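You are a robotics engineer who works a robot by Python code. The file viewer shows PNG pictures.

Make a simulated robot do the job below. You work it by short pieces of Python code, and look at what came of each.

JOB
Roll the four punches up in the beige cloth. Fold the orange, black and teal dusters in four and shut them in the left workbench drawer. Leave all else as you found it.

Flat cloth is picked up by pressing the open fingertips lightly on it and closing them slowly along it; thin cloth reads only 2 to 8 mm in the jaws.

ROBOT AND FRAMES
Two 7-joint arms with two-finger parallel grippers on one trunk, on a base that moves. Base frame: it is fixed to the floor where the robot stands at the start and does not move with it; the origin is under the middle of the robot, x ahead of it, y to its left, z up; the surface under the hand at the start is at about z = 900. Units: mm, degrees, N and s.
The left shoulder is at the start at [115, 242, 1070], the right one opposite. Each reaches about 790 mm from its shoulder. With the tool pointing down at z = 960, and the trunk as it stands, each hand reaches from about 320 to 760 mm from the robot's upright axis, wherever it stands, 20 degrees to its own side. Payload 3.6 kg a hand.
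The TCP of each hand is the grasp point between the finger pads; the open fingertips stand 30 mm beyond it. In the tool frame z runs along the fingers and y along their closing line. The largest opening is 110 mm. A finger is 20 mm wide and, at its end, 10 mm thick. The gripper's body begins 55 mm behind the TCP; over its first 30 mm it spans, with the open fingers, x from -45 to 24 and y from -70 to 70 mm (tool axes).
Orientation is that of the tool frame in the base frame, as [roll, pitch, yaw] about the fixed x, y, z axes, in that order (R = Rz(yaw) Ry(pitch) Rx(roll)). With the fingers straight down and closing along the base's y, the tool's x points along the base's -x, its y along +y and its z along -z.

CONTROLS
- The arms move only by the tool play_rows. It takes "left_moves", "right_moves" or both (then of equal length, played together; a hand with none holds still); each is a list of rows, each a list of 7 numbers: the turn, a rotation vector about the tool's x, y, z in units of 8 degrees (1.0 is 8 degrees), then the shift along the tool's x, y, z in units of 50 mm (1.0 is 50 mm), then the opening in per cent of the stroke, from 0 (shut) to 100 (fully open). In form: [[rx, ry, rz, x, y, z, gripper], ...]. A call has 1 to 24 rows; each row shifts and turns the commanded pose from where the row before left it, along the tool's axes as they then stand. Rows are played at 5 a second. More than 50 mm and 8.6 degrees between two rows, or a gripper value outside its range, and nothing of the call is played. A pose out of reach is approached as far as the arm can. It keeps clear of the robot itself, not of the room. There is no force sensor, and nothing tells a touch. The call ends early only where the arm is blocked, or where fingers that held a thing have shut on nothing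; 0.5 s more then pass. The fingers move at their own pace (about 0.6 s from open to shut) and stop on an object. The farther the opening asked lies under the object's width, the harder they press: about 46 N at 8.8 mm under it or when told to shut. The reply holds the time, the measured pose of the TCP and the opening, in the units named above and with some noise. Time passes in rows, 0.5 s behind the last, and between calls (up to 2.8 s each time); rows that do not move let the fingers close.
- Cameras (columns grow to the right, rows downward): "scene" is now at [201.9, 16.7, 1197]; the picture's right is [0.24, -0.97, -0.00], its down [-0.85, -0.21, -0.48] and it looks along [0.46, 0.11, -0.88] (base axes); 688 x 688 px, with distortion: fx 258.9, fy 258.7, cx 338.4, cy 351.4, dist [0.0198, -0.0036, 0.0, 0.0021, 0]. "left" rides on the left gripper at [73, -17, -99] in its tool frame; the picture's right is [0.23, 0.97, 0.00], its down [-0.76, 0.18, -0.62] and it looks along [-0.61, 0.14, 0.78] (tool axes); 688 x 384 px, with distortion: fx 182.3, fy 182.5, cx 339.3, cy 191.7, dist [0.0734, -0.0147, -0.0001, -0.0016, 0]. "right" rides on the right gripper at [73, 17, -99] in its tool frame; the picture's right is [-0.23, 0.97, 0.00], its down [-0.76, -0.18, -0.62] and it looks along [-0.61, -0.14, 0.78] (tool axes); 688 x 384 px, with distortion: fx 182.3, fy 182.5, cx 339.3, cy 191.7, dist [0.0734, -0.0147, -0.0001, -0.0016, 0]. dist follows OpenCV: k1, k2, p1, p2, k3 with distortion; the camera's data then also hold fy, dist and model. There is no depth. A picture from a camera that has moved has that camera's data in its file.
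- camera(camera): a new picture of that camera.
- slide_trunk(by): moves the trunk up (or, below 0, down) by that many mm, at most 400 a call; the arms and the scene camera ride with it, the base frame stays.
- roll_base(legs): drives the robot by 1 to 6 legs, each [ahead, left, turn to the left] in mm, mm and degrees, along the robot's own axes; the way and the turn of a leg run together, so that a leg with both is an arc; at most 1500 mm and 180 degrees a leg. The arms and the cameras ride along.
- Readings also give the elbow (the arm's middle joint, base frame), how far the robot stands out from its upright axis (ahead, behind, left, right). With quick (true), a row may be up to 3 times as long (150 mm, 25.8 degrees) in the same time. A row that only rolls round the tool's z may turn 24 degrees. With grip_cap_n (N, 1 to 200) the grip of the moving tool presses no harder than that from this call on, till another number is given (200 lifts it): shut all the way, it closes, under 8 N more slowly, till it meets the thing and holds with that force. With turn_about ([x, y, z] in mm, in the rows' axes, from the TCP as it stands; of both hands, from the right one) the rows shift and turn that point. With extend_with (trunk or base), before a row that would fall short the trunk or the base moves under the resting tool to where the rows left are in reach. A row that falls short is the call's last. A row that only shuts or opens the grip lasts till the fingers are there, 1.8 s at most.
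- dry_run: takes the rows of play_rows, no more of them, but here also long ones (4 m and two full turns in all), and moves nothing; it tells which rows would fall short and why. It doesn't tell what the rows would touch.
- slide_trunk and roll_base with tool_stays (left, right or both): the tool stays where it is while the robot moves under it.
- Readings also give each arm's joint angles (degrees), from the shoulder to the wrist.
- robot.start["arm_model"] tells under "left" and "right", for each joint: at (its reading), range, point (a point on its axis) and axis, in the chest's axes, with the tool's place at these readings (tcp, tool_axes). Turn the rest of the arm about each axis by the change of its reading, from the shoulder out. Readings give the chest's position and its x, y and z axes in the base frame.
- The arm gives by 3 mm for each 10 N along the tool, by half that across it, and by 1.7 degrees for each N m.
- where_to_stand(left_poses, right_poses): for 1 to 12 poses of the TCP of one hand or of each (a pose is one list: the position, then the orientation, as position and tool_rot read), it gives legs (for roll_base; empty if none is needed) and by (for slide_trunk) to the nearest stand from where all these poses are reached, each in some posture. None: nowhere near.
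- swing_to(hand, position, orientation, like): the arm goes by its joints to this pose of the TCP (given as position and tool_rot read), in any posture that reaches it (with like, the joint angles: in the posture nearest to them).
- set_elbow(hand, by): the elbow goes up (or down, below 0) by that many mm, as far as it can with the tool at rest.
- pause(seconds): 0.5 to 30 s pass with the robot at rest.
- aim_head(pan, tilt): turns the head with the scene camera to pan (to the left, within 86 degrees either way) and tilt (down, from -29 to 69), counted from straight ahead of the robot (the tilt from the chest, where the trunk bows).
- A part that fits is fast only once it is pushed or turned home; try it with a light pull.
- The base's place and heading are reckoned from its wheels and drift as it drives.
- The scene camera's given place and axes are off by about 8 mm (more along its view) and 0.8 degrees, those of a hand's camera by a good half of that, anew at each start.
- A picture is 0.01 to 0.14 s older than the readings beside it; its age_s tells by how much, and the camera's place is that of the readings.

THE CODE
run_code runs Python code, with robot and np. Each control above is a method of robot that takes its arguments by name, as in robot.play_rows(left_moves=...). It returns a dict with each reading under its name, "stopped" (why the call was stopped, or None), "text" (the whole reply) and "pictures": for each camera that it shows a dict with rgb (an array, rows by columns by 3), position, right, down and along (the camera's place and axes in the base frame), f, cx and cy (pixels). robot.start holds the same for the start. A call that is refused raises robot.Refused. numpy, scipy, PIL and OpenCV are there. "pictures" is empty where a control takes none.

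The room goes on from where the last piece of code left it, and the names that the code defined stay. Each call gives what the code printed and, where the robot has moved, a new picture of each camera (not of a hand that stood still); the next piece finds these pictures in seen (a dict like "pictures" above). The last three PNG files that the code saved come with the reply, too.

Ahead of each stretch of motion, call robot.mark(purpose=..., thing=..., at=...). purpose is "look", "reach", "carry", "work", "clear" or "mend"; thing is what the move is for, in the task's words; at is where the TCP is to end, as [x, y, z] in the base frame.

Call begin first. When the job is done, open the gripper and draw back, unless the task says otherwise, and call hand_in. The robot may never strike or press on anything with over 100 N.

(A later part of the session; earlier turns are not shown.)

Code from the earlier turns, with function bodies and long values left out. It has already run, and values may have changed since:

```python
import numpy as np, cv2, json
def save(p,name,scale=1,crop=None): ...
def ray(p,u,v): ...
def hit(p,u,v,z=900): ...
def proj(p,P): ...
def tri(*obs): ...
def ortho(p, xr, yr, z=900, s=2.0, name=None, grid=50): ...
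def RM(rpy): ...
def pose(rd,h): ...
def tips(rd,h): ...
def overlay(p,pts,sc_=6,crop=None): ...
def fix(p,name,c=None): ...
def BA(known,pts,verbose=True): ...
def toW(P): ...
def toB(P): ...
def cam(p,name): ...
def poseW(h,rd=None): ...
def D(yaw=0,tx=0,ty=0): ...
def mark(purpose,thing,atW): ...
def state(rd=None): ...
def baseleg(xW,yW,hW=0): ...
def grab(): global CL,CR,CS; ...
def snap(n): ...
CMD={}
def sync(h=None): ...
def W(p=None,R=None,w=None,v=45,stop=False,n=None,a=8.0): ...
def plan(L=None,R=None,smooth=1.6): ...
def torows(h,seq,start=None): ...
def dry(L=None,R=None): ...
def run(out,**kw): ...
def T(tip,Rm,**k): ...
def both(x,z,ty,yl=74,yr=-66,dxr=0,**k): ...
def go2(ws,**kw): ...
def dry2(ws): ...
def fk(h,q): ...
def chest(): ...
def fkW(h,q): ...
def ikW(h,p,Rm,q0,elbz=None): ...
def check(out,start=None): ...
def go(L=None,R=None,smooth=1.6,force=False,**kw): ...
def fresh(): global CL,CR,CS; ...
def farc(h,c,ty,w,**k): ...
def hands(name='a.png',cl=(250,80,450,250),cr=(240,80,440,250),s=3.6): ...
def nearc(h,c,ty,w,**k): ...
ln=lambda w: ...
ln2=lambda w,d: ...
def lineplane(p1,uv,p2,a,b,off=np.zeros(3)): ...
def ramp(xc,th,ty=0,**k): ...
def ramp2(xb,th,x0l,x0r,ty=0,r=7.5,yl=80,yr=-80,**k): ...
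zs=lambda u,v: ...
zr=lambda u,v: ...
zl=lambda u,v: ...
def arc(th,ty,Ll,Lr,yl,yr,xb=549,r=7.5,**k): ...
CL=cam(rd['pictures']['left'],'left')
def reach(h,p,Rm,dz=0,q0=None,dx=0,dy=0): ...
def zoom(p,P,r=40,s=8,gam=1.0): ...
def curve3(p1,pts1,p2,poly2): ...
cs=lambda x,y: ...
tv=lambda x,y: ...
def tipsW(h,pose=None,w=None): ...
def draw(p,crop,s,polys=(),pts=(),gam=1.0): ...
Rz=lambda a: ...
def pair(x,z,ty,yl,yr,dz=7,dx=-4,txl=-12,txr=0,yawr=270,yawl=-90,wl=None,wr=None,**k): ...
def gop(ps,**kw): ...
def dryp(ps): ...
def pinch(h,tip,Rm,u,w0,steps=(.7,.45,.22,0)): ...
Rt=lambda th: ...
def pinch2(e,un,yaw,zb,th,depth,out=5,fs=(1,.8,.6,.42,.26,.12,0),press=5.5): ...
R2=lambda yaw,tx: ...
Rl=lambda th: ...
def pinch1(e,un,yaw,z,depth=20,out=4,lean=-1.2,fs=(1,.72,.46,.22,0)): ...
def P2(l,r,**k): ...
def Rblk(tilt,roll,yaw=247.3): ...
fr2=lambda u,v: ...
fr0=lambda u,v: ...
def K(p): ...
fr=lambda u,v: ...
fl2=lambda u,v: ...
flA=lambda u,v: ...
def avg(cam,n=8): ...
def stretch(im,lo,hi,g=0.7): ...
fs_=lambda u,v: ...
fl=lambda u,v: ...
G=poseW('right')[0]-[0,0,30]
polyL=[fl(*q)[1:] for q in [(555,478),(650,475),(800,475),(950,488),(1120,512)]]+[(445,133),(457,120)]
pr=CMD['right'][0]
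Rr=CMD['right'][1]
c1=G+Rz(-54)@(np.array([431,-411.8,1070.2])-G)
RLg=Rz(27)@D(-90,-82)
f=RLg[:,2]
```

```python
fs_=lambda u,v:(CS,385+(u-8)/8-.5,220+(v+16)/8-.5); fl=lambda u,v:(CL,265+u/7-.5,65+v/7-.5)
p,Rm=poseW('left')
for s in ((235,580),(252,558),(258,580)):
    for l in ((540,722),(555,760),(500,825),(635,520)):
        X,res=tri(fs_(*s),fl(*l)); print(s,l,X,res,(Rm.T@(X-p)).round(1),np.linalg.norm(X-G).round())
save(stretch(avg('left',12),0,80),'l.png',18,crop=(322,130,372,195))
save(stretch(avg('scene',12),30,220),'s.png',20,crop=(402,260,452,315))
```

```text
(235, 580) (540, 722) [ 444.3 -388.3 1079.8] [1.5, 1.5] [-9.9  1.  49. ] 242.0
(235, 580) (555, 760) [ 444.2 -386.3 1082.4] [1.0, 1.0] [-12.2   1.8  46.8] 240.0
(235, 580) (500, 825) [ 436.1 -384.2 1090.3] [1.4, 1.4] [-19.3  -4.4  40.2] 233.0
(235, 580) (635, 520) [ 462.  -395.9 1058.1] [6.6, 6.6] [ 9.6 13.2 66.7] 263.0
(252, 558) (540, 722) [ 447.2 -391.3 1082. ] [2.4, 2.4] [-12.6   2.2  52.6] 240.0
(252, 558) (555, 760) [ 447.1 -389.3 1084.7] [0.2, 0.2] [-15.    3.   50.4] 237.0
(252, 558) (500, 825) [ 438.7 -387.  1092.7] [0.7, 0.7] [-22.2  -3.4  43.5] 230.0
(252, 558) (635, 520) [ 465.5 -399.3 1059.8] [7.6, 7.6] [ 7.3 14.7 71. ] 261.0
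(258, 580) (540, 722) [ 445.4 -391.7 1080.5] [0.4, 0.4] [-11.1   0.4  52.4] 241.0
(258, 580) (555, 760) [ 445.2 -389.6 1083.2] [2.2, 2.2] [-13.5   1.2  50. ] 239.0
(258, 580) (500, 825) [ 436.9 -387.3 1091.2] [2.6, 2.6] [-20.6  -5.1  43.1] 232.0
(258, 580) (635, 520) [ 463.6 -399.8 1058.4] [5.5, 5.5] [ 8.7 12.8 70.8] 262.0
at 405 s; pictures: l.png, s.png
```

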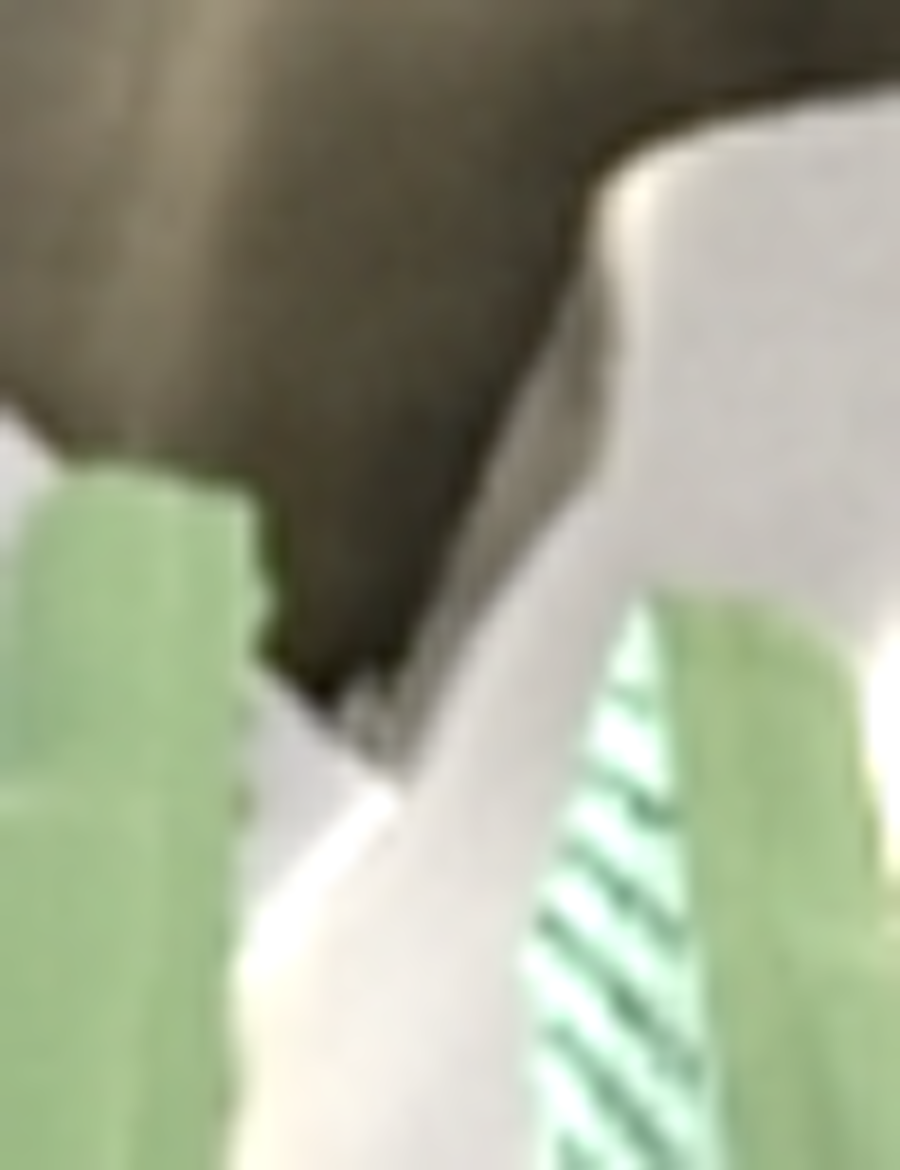

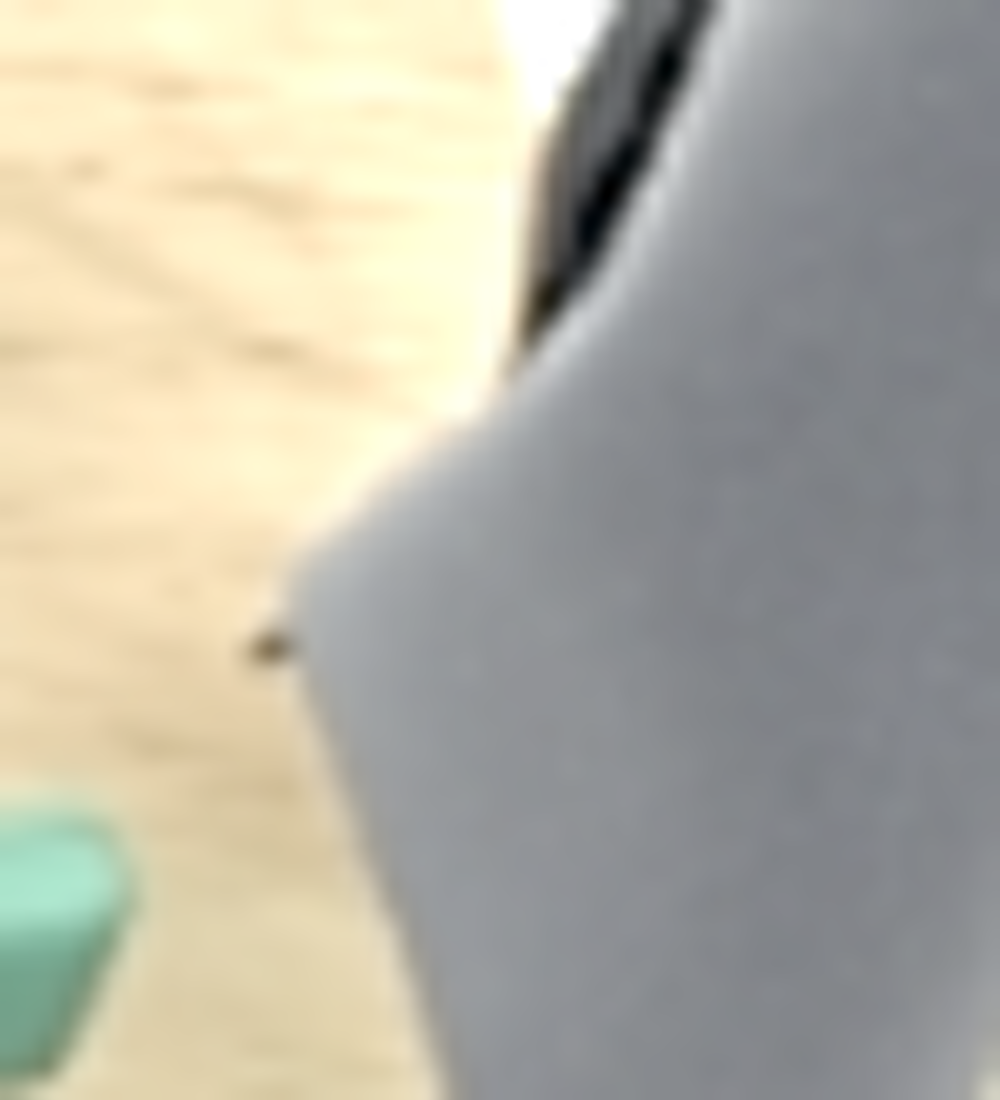

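```python
pc,Rc,_=CMD['left']
go(L=[W(pc+Rc@[4,3,14],Rc,w=16,v=14),W(pc+Rc@[4,6,37],Rc,v=12),W(pc+Rc@[0,6,38],Rc,n=1)])
fresh()
save(stretch(avg('left',8),0,110),'l.png',11,crop=(305,125,395,225))
save(stretch(avg('scene',6),30,220),'s.png',12,crop=(385,255,470,335))
```

```text
left [ 443.7 -375.3 1071.1] err [ 0.3 -0.7 -0.2] rot 0.2 w 16.1 rows 4 q [36, 24, -48, 123, 51, -43, 14]
at 407 s; pictures: scene, left, l.png, s.png
```

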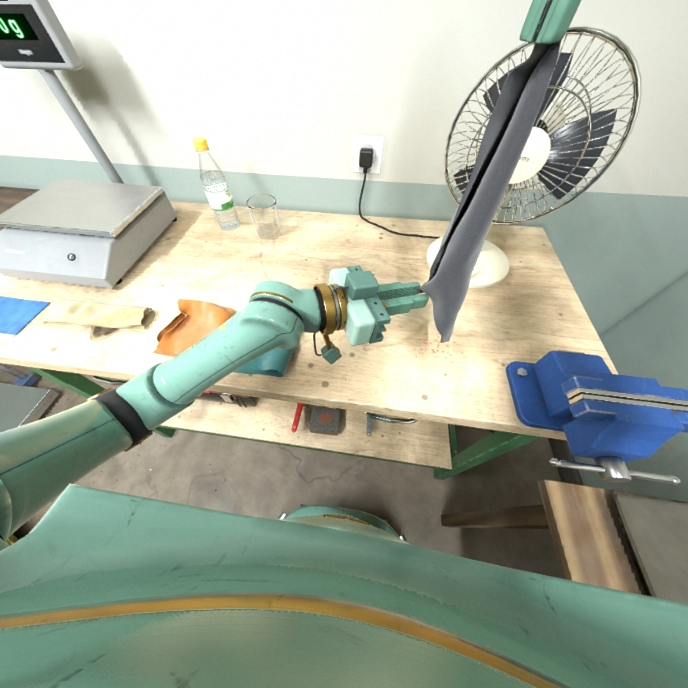

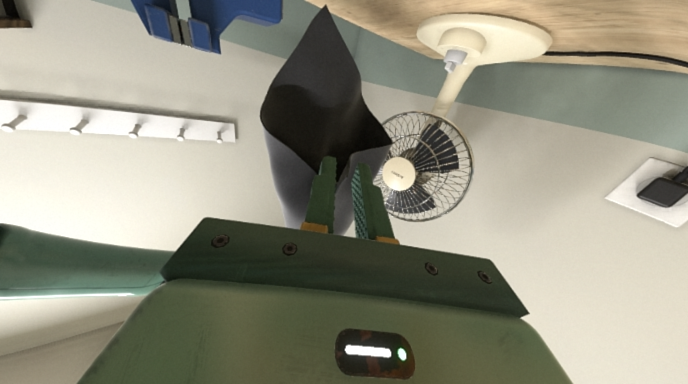

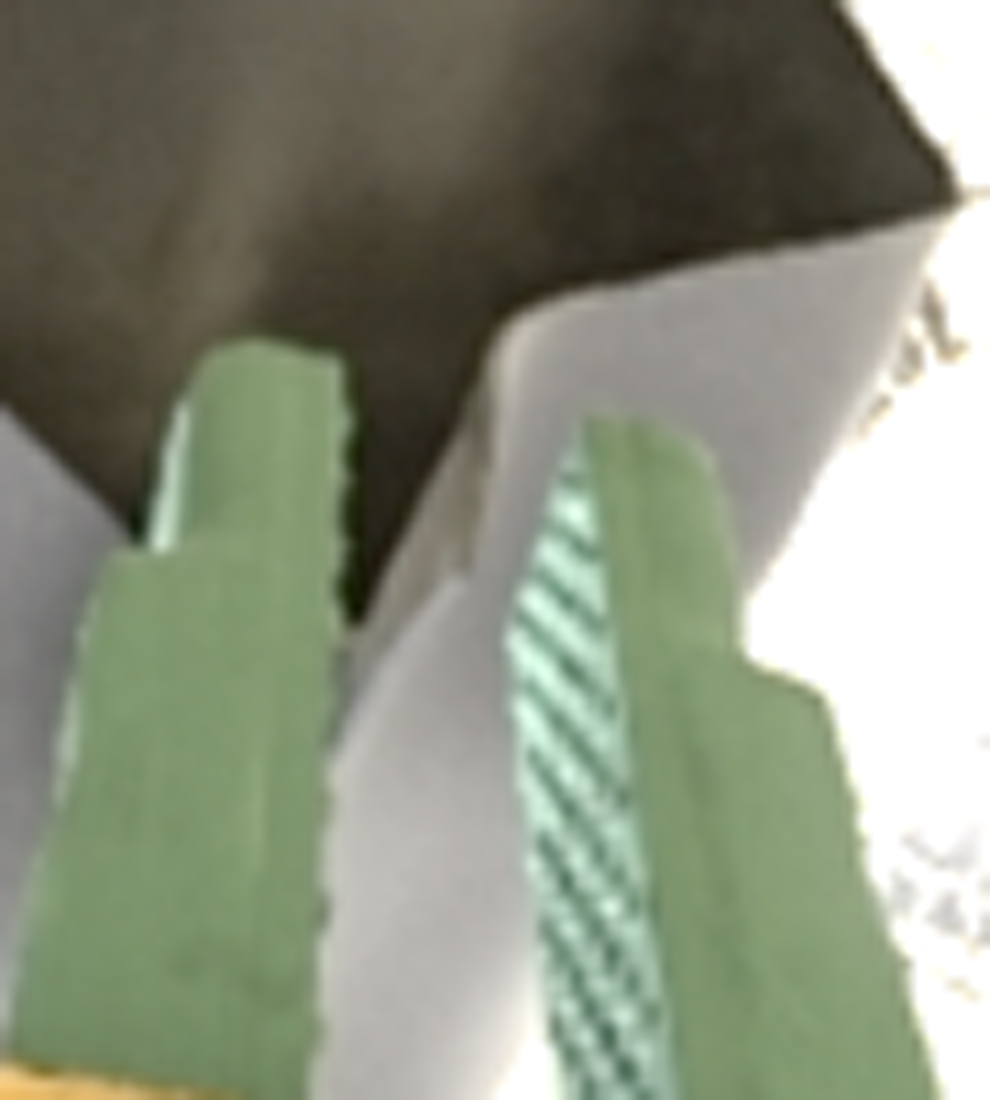

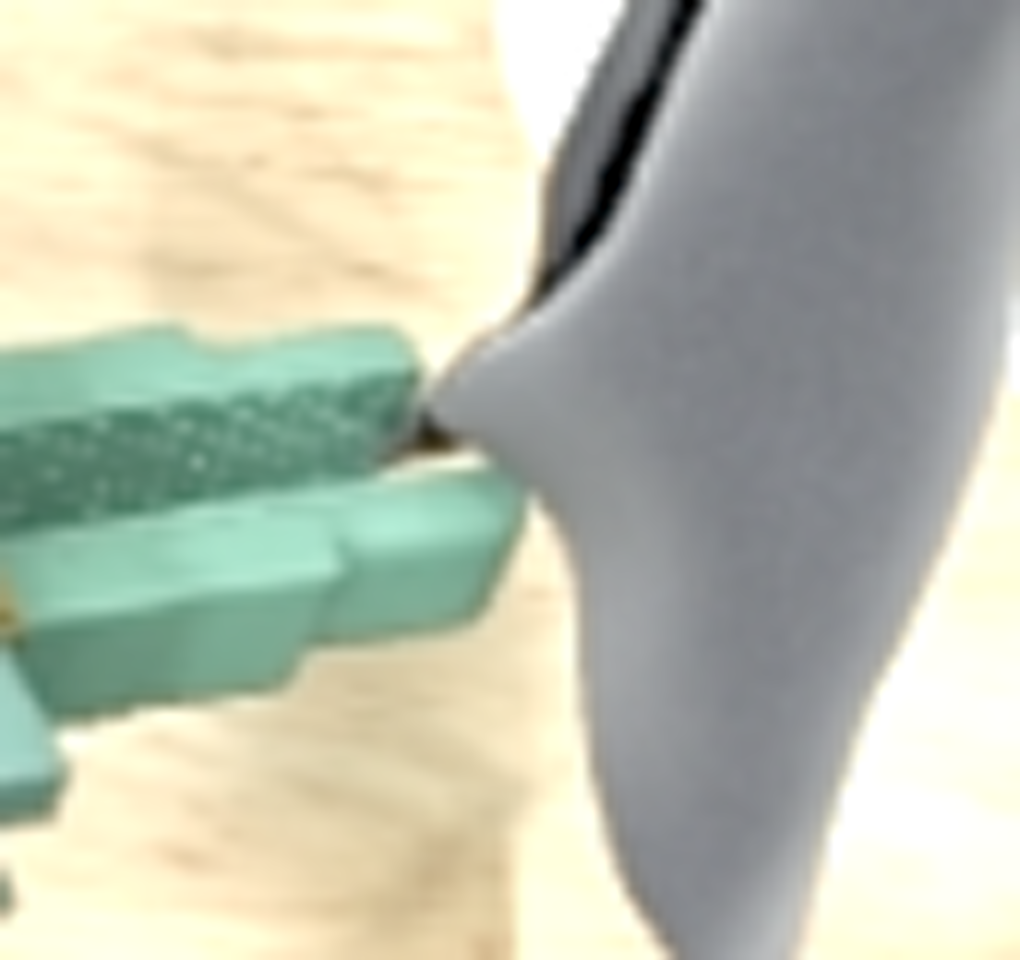

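```python
fs_=lambda u,v:(CS,385+(u-12)/12-.5,255+(v+24)/12-.5); fl=lambda u,v:(CL,305+u/11-.5,125+v/11-.5)
p,Rm=poseW('left'); X,res=tri(fs_(390,455),fl(328,790)); print(X,res,(Rm.T@(X-p)).round(1))
pc,Rc,_=CMD['left']
go(L=[W(pc+Rc@[-4,-2.5,1],Rc,n=1),W(pc+Rc@[-10,-3,2],Rc,n=1)])
fresh()
save(stretch(avg('left',8),0,110),'l.png',11,crop=(305,125,395,225))
save(stretch(avg('scene',6),30,220),'s.png',12,crop=(385,255,470,335))
```

```text
[ 444.5 -390.4 1082.5] [1.7, 1.7] [-13.2  -6.1  12.1]
left [ 442.2 -379.4 1081.1] err [-0.  -0.4  0.2] rot 0.3 w 16.1 rows 2 q [37, 23, -48, 124, 51, -45, 16]
at 408 s; pictures: scene, left, l.png, s.png
```

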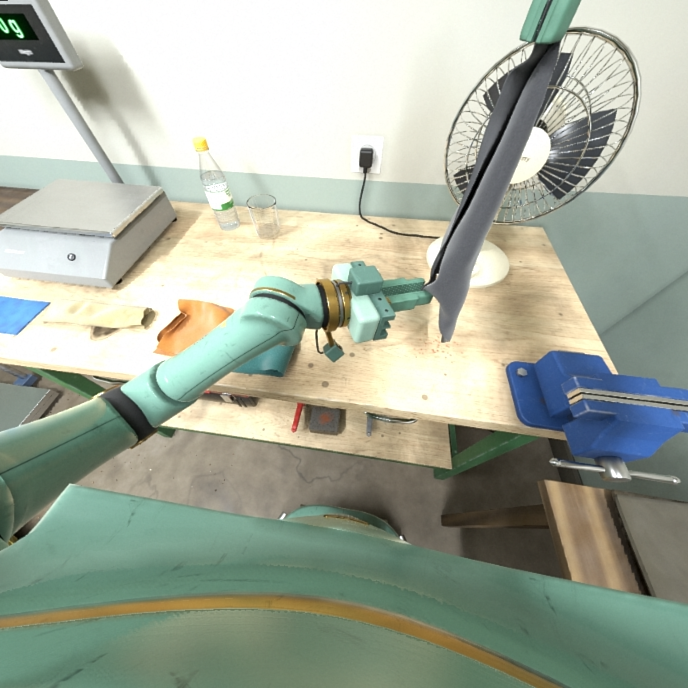

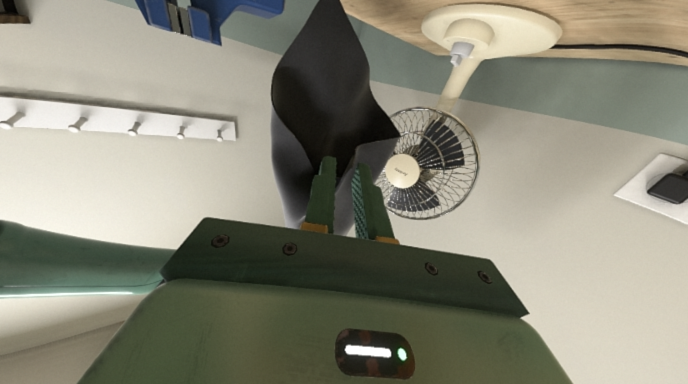

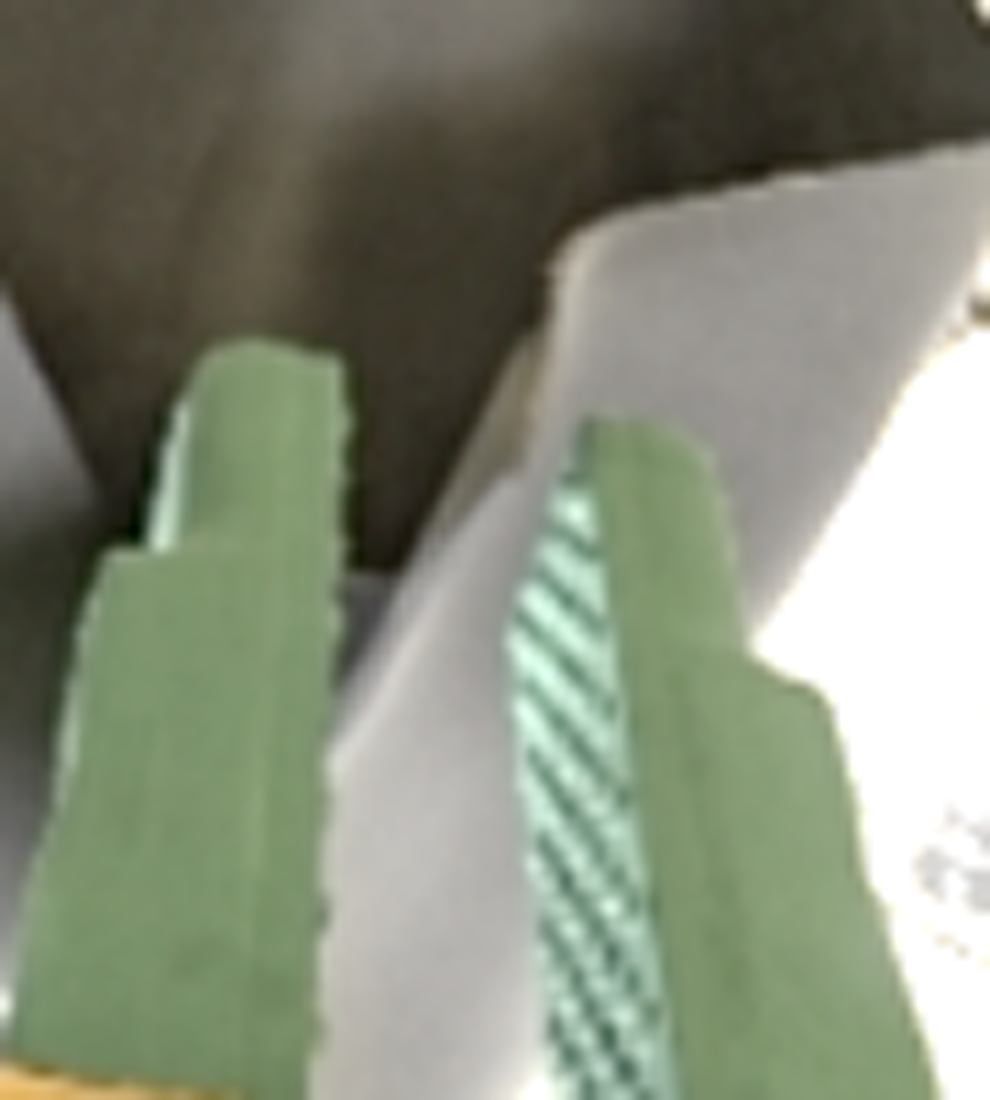

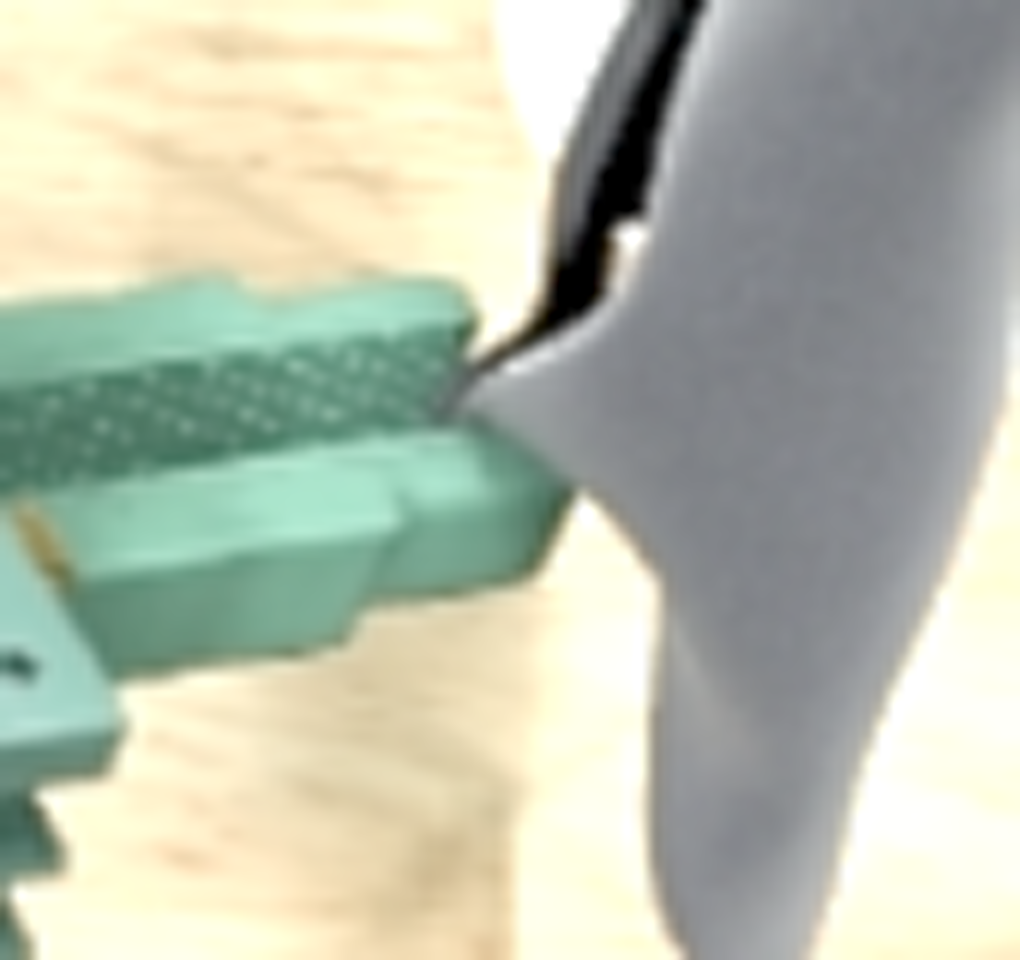

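```python
pc,Rc,_=CMD['left']
go(L=[W(pc+Rc@[0,-3,11],Rc,n=1)])
fresh()
save(stretch(avg('left',8),0,110),'l.png',11,crop=(305,125,395,225))
save(stretch(avg('scene',6),30,220),'s.png',12,crop=(385,255,470,335))
```

```text
left [ 444.5 -391.2 1079.1] err [ 0.  -1.2 -0.3] rot 0.2 w 16.1 rows 1 q [37, 21, -48, 122, 50, -46, 16]
at 410 s; pictures: scene, left, l.png, s.png
```

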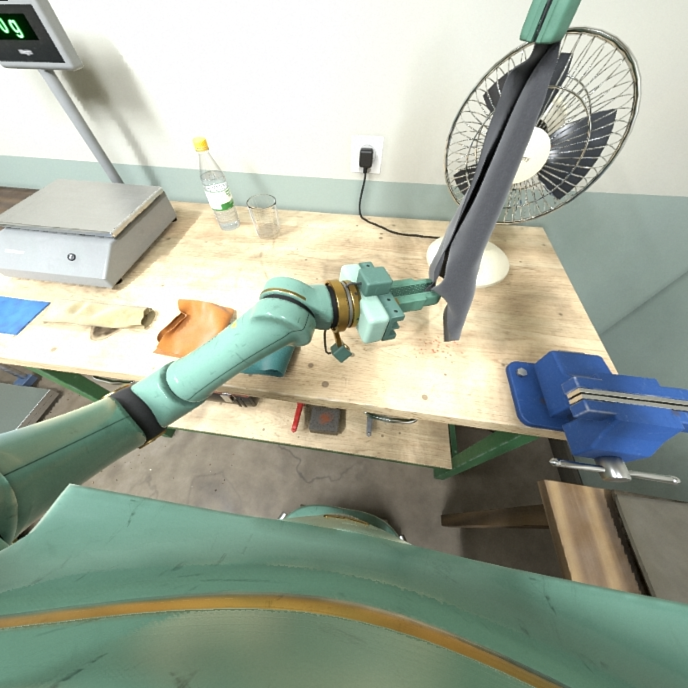

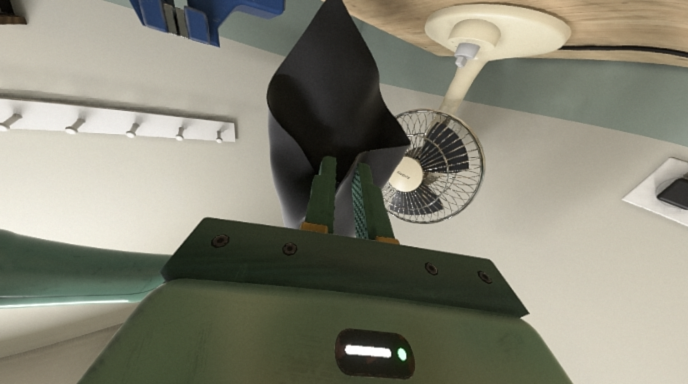

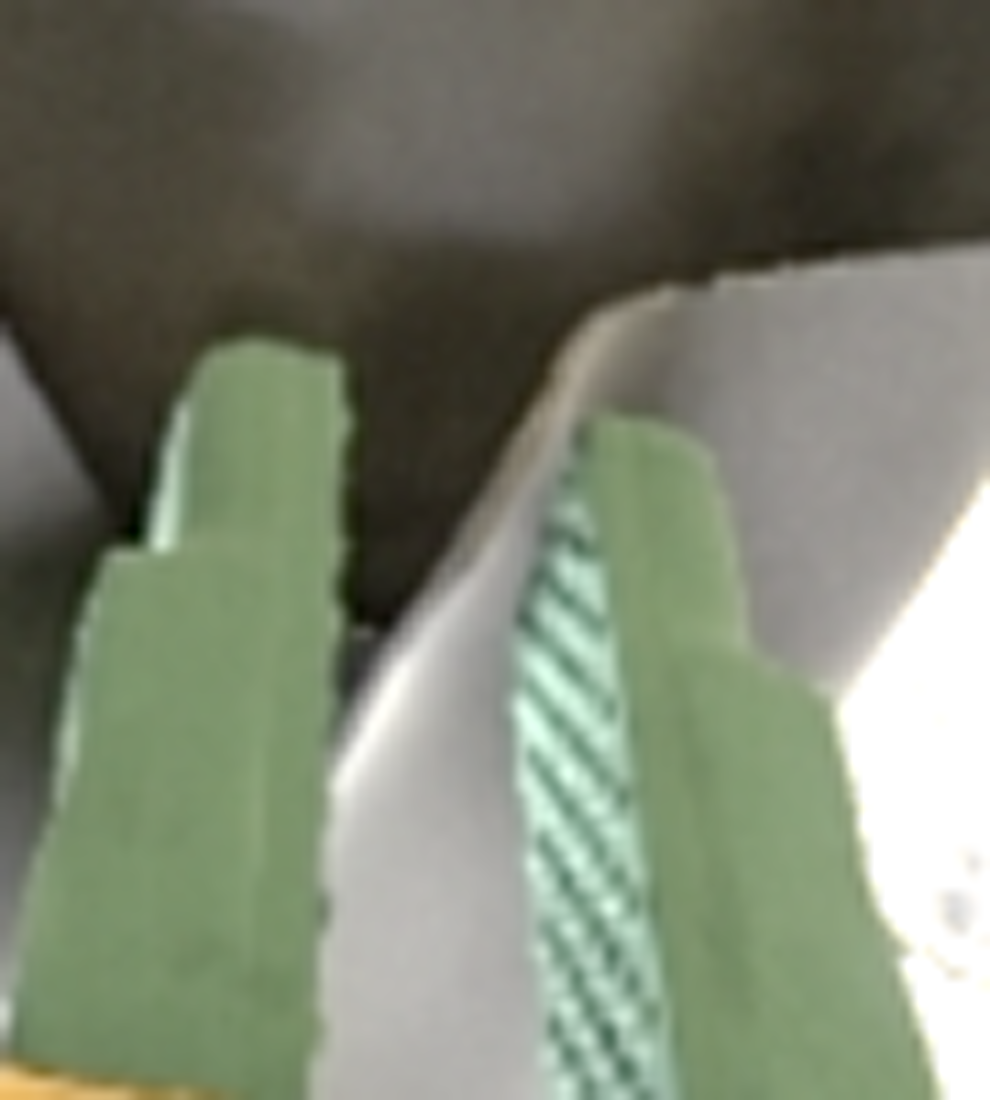

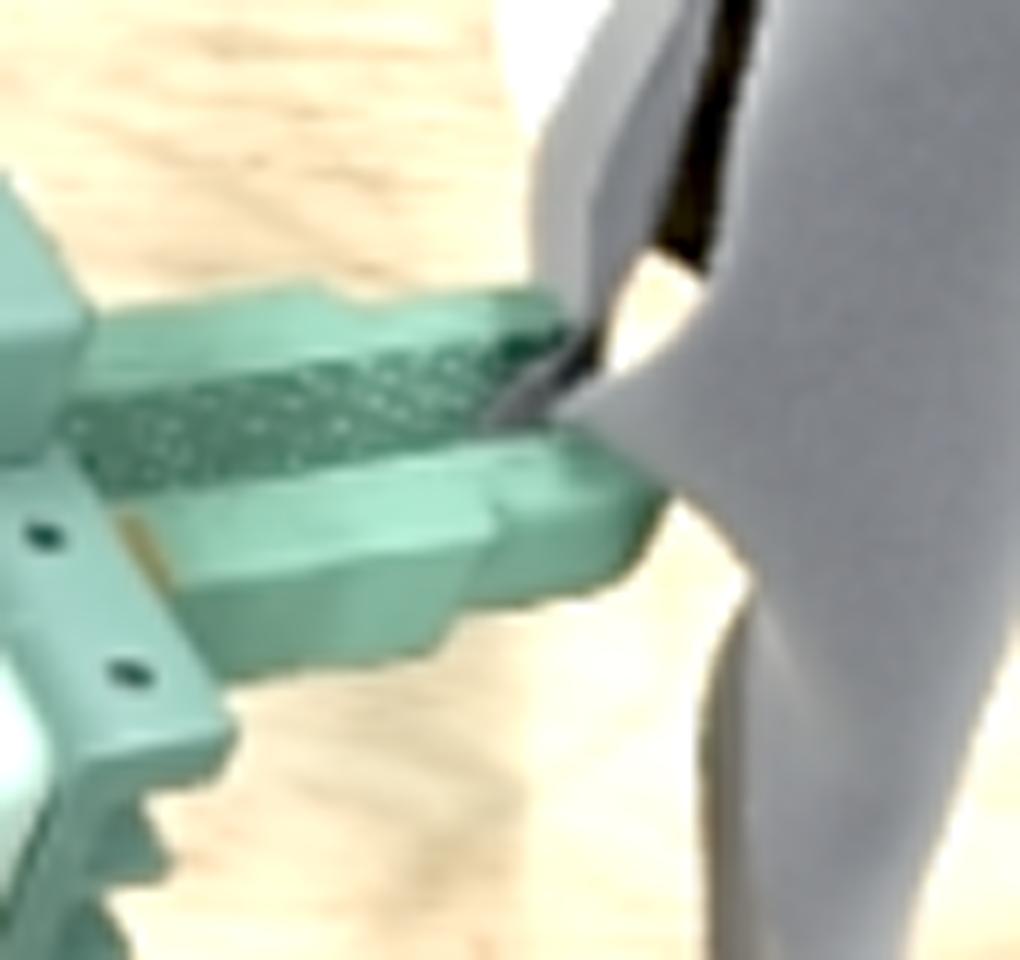

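```python
pc,Rc,_=CMD['left']
go(L=[W(pc+Rc@[0,-2.5,0],Rc,w=11,n=1),W(pc+Rc@[0,-5,0],Rc,w=5.5,n=1),W(pc+Rc@[0,-6.5,0],Rc,w=0,n=1),W(n=2)])
fresh()
save(stretch(avg('left',8),0,110),'l.png',11,crop=(305,125,395,225))
save(stretch(avg('scene',6),30,220),'s.png',12,crop=(385,255,470,335))
```

```text
left [ 438.8 -393.5 1079.5] err [ 0.1 -0.5  0.1] rot 0.2 w 1.9 rows 5 q [36, 20, -48, 123, 49, -46, 17]
at 412 s; pictures: scene, left, l.png, s.png
```

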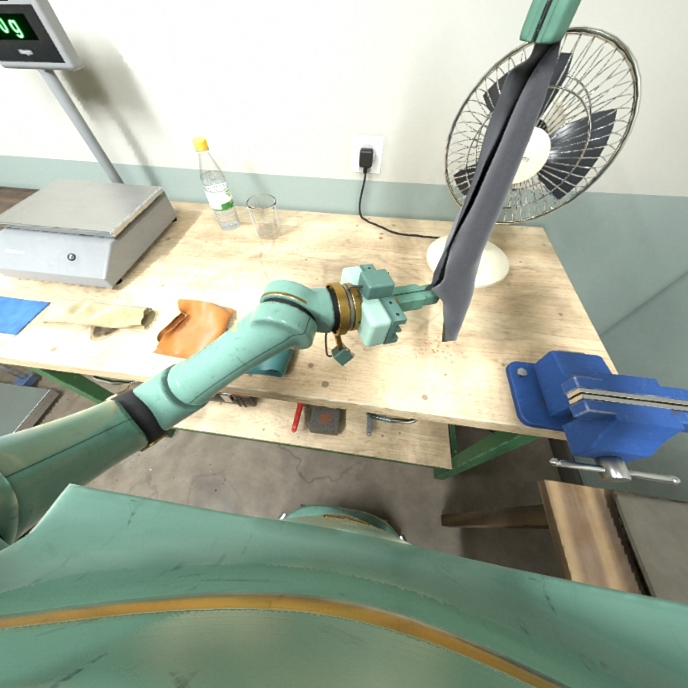

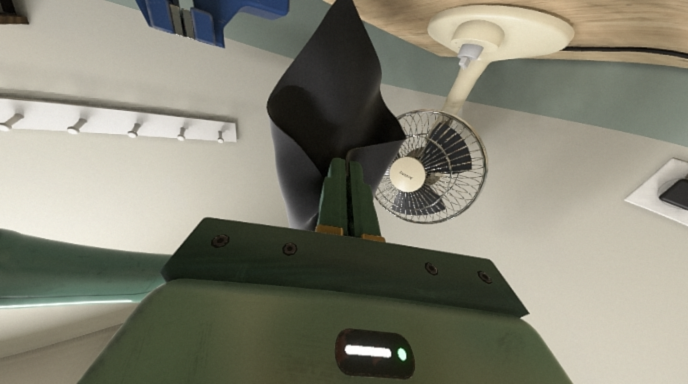

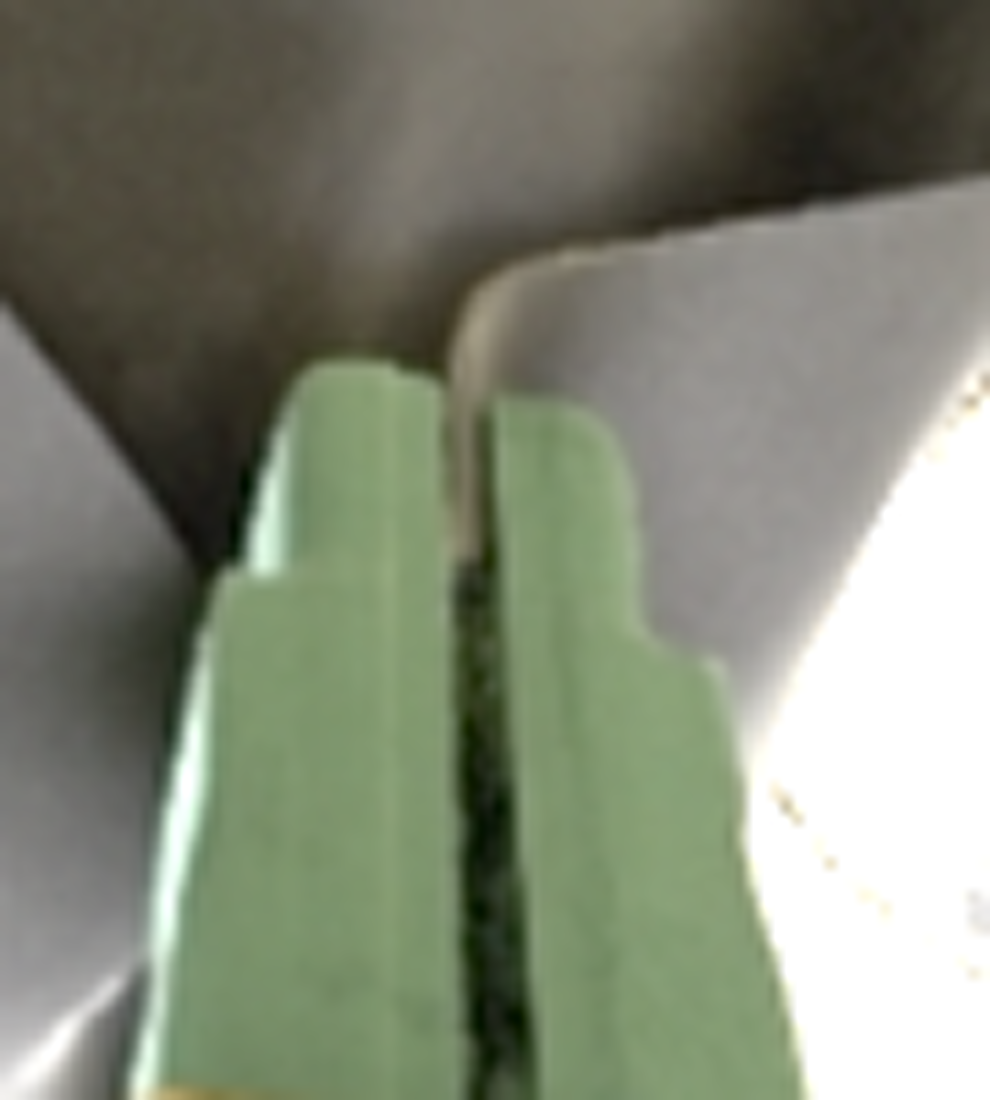

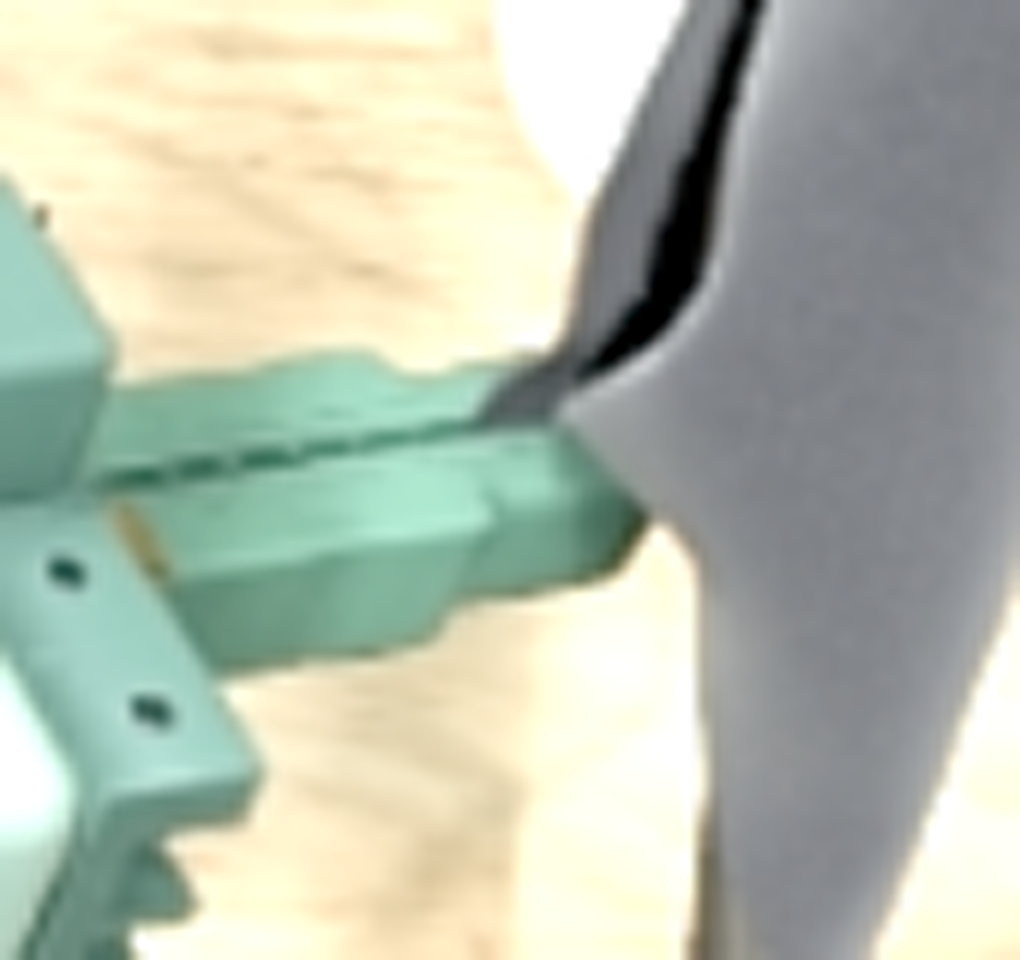

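```python
ortho(CS,(300,620),(-800,-100),z=902,s=1.6,name='o.png')
pl,Rl0=CMD['left'][:2]; pr,Rr0=CMD['right'][:2]
tl=pl+30*Rl0[:,2]; tr=pr+30*Rr0[:,2]; print(tl,tr,np.linalg.norm(tl-tr))
m0=(tl+tr)/2; m1=np.array([320,-334,1180.])
v0=tr-tl; a0=np.degrees(np.arctan2(-v0[1],v0[2])); a1=89
Lw=[];Rw=[]
for s,dist in ((.15,232),(.35,222),(.55,220),(.78,222),(1,232)):
    a=np.radians(a0+(a1-a0)*s); v=np.array([-4*s,-np.sin(a)*dist,np.cos(a)*dist]); m=m0+(m1-m0)*np.array([s**1.5,s,s])
    Lw.append(T(m-v/2,Rz(27*(1-s)**1.5)@D(-90,-82+62*s))); Rw.append(T(m+v/2,D(138-48*s,10*s)))
    print((m-v/2).round(),(m+v/2).round())
mark('work','black duster',Lw[-1]['p'])
go(L=Lw,R=Rw); robot.pause(seconds=1.0)
fresh()
save(draw(CS,(200,170,560,450),3,gam=0.6),'s.png')
```

```text
[ 452.2 -419.4 1075.2] [ 454.4 -420.4 1319.8] 244.6321523634486
[ 446. -380. 1082.] [ 445. -434. 1308.]
[ 426. -332. 1097.] [ 425. -447. 1286.]
[ 400. -290. 1116.] [ 398. -456. 1260.]
[ 363. -249. 1145.] [ 360. -457. 1223.]
[ 322. -218. 1178.] [ 318. -450. 1182.]
left [ 321.9 -209.3 1206.1] err [-0.1 -1.6 -0.1] rot 0.3 w 1.9 rows 9 q [108, 47, -66, 130, 152, -108, 34]
right [ 317.5 -455.3 1211.4] err [-0.5 -0.1 -0.2] rot 0.3 w 1.9 rows 9 q [120, 44, -77, 128, -94, 112, 142]
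at 416 s; pictures: scene, right, left, o.png, s.png
```

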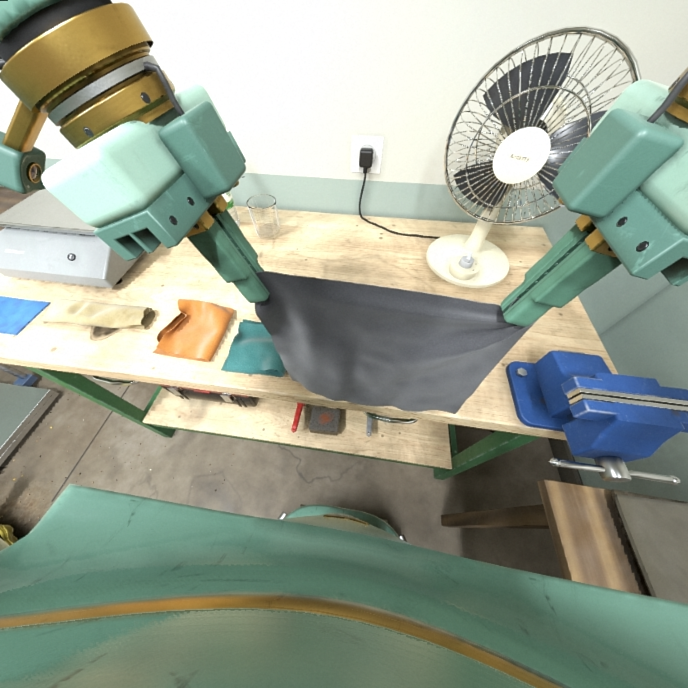

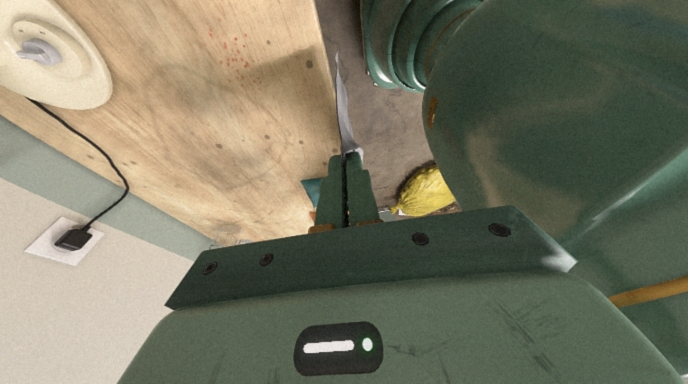

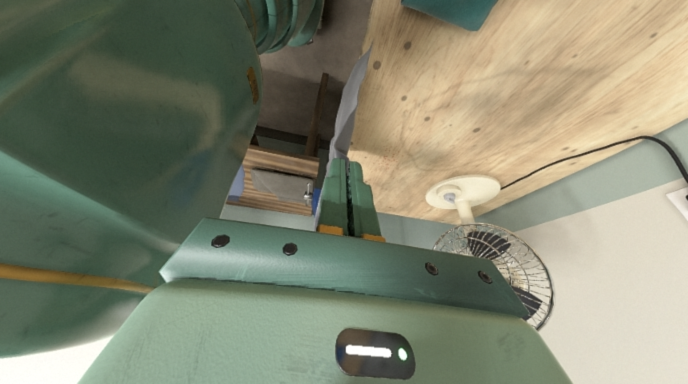

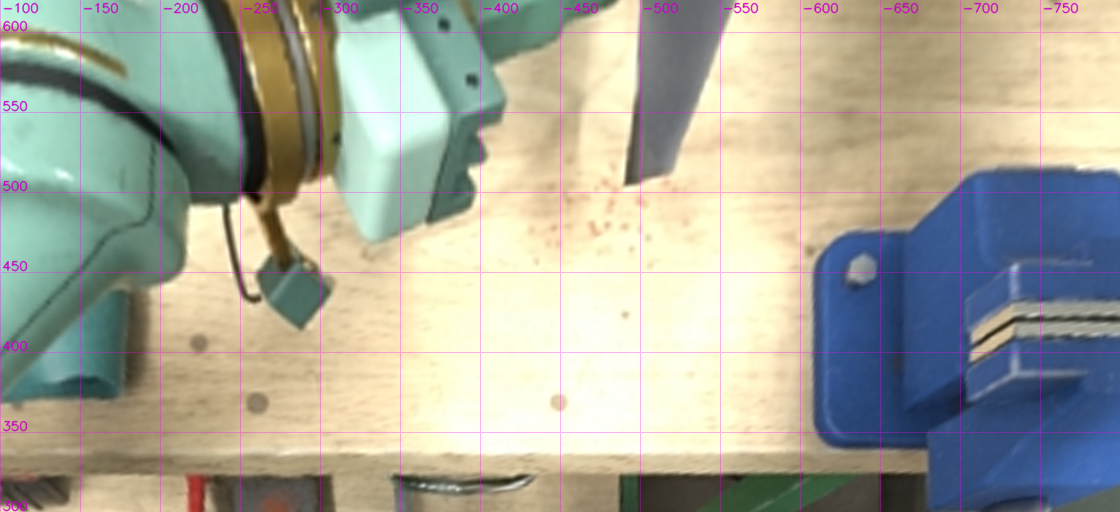

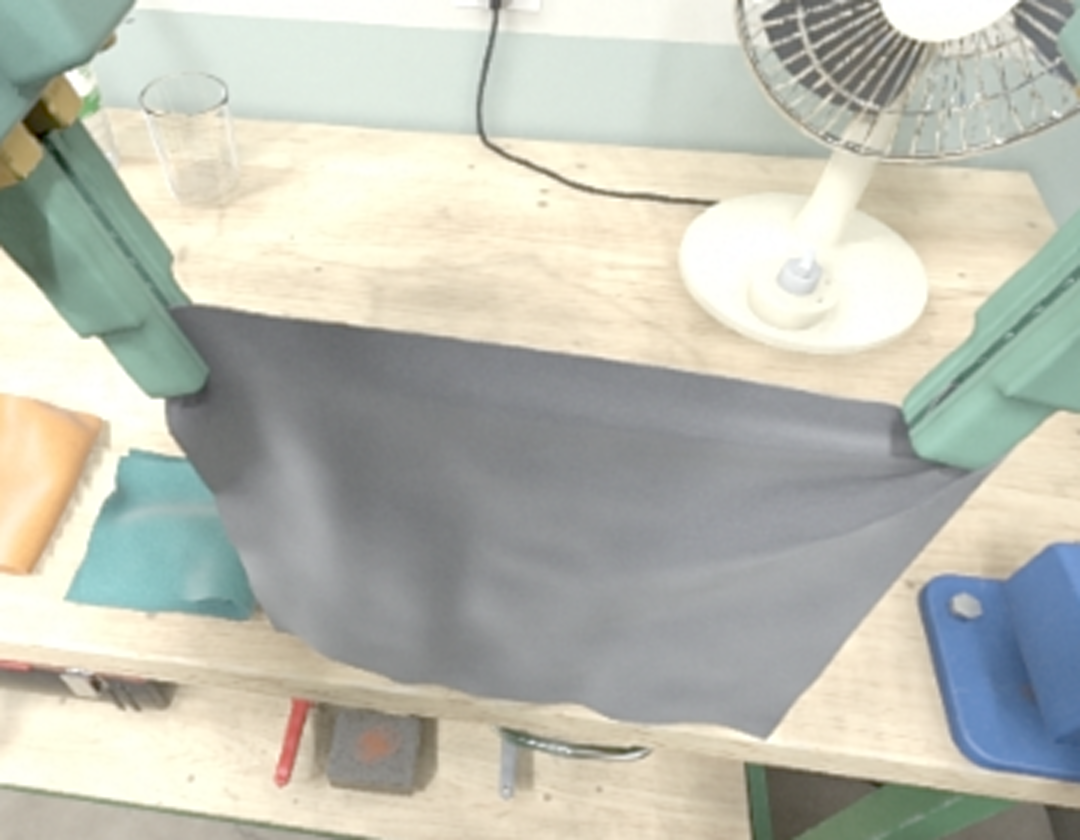

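```python
a=tri((CS,200+275/3-.5,170+628/3-.5),(CL,372.5,42)); b=tri((CS,200+768/3-.5,170+738/3-.5),(CR,337,50)); print(a,b,np.linalg.norm(a[0]-b[0]))
save(stretch(avg('scene',6),20,160),'s.png',9,crop=(450,270,560,370))
save(stretch(avg('right',6),10,200),'r.png',8,crop=(310,40,390,180))
save(stretch(avg('left',6),10,200),'l.png',6,crop=(300,30,400,240))
```

```text
(array([ 343.3, -209.3,  956.4]), [0.8, 0.8]) (array([ 311.6, -474.5,  970.3]), [0.4, 0.4]) 267.4493223023756
at 417 s; pictures: s.png, r.png, l.png
```

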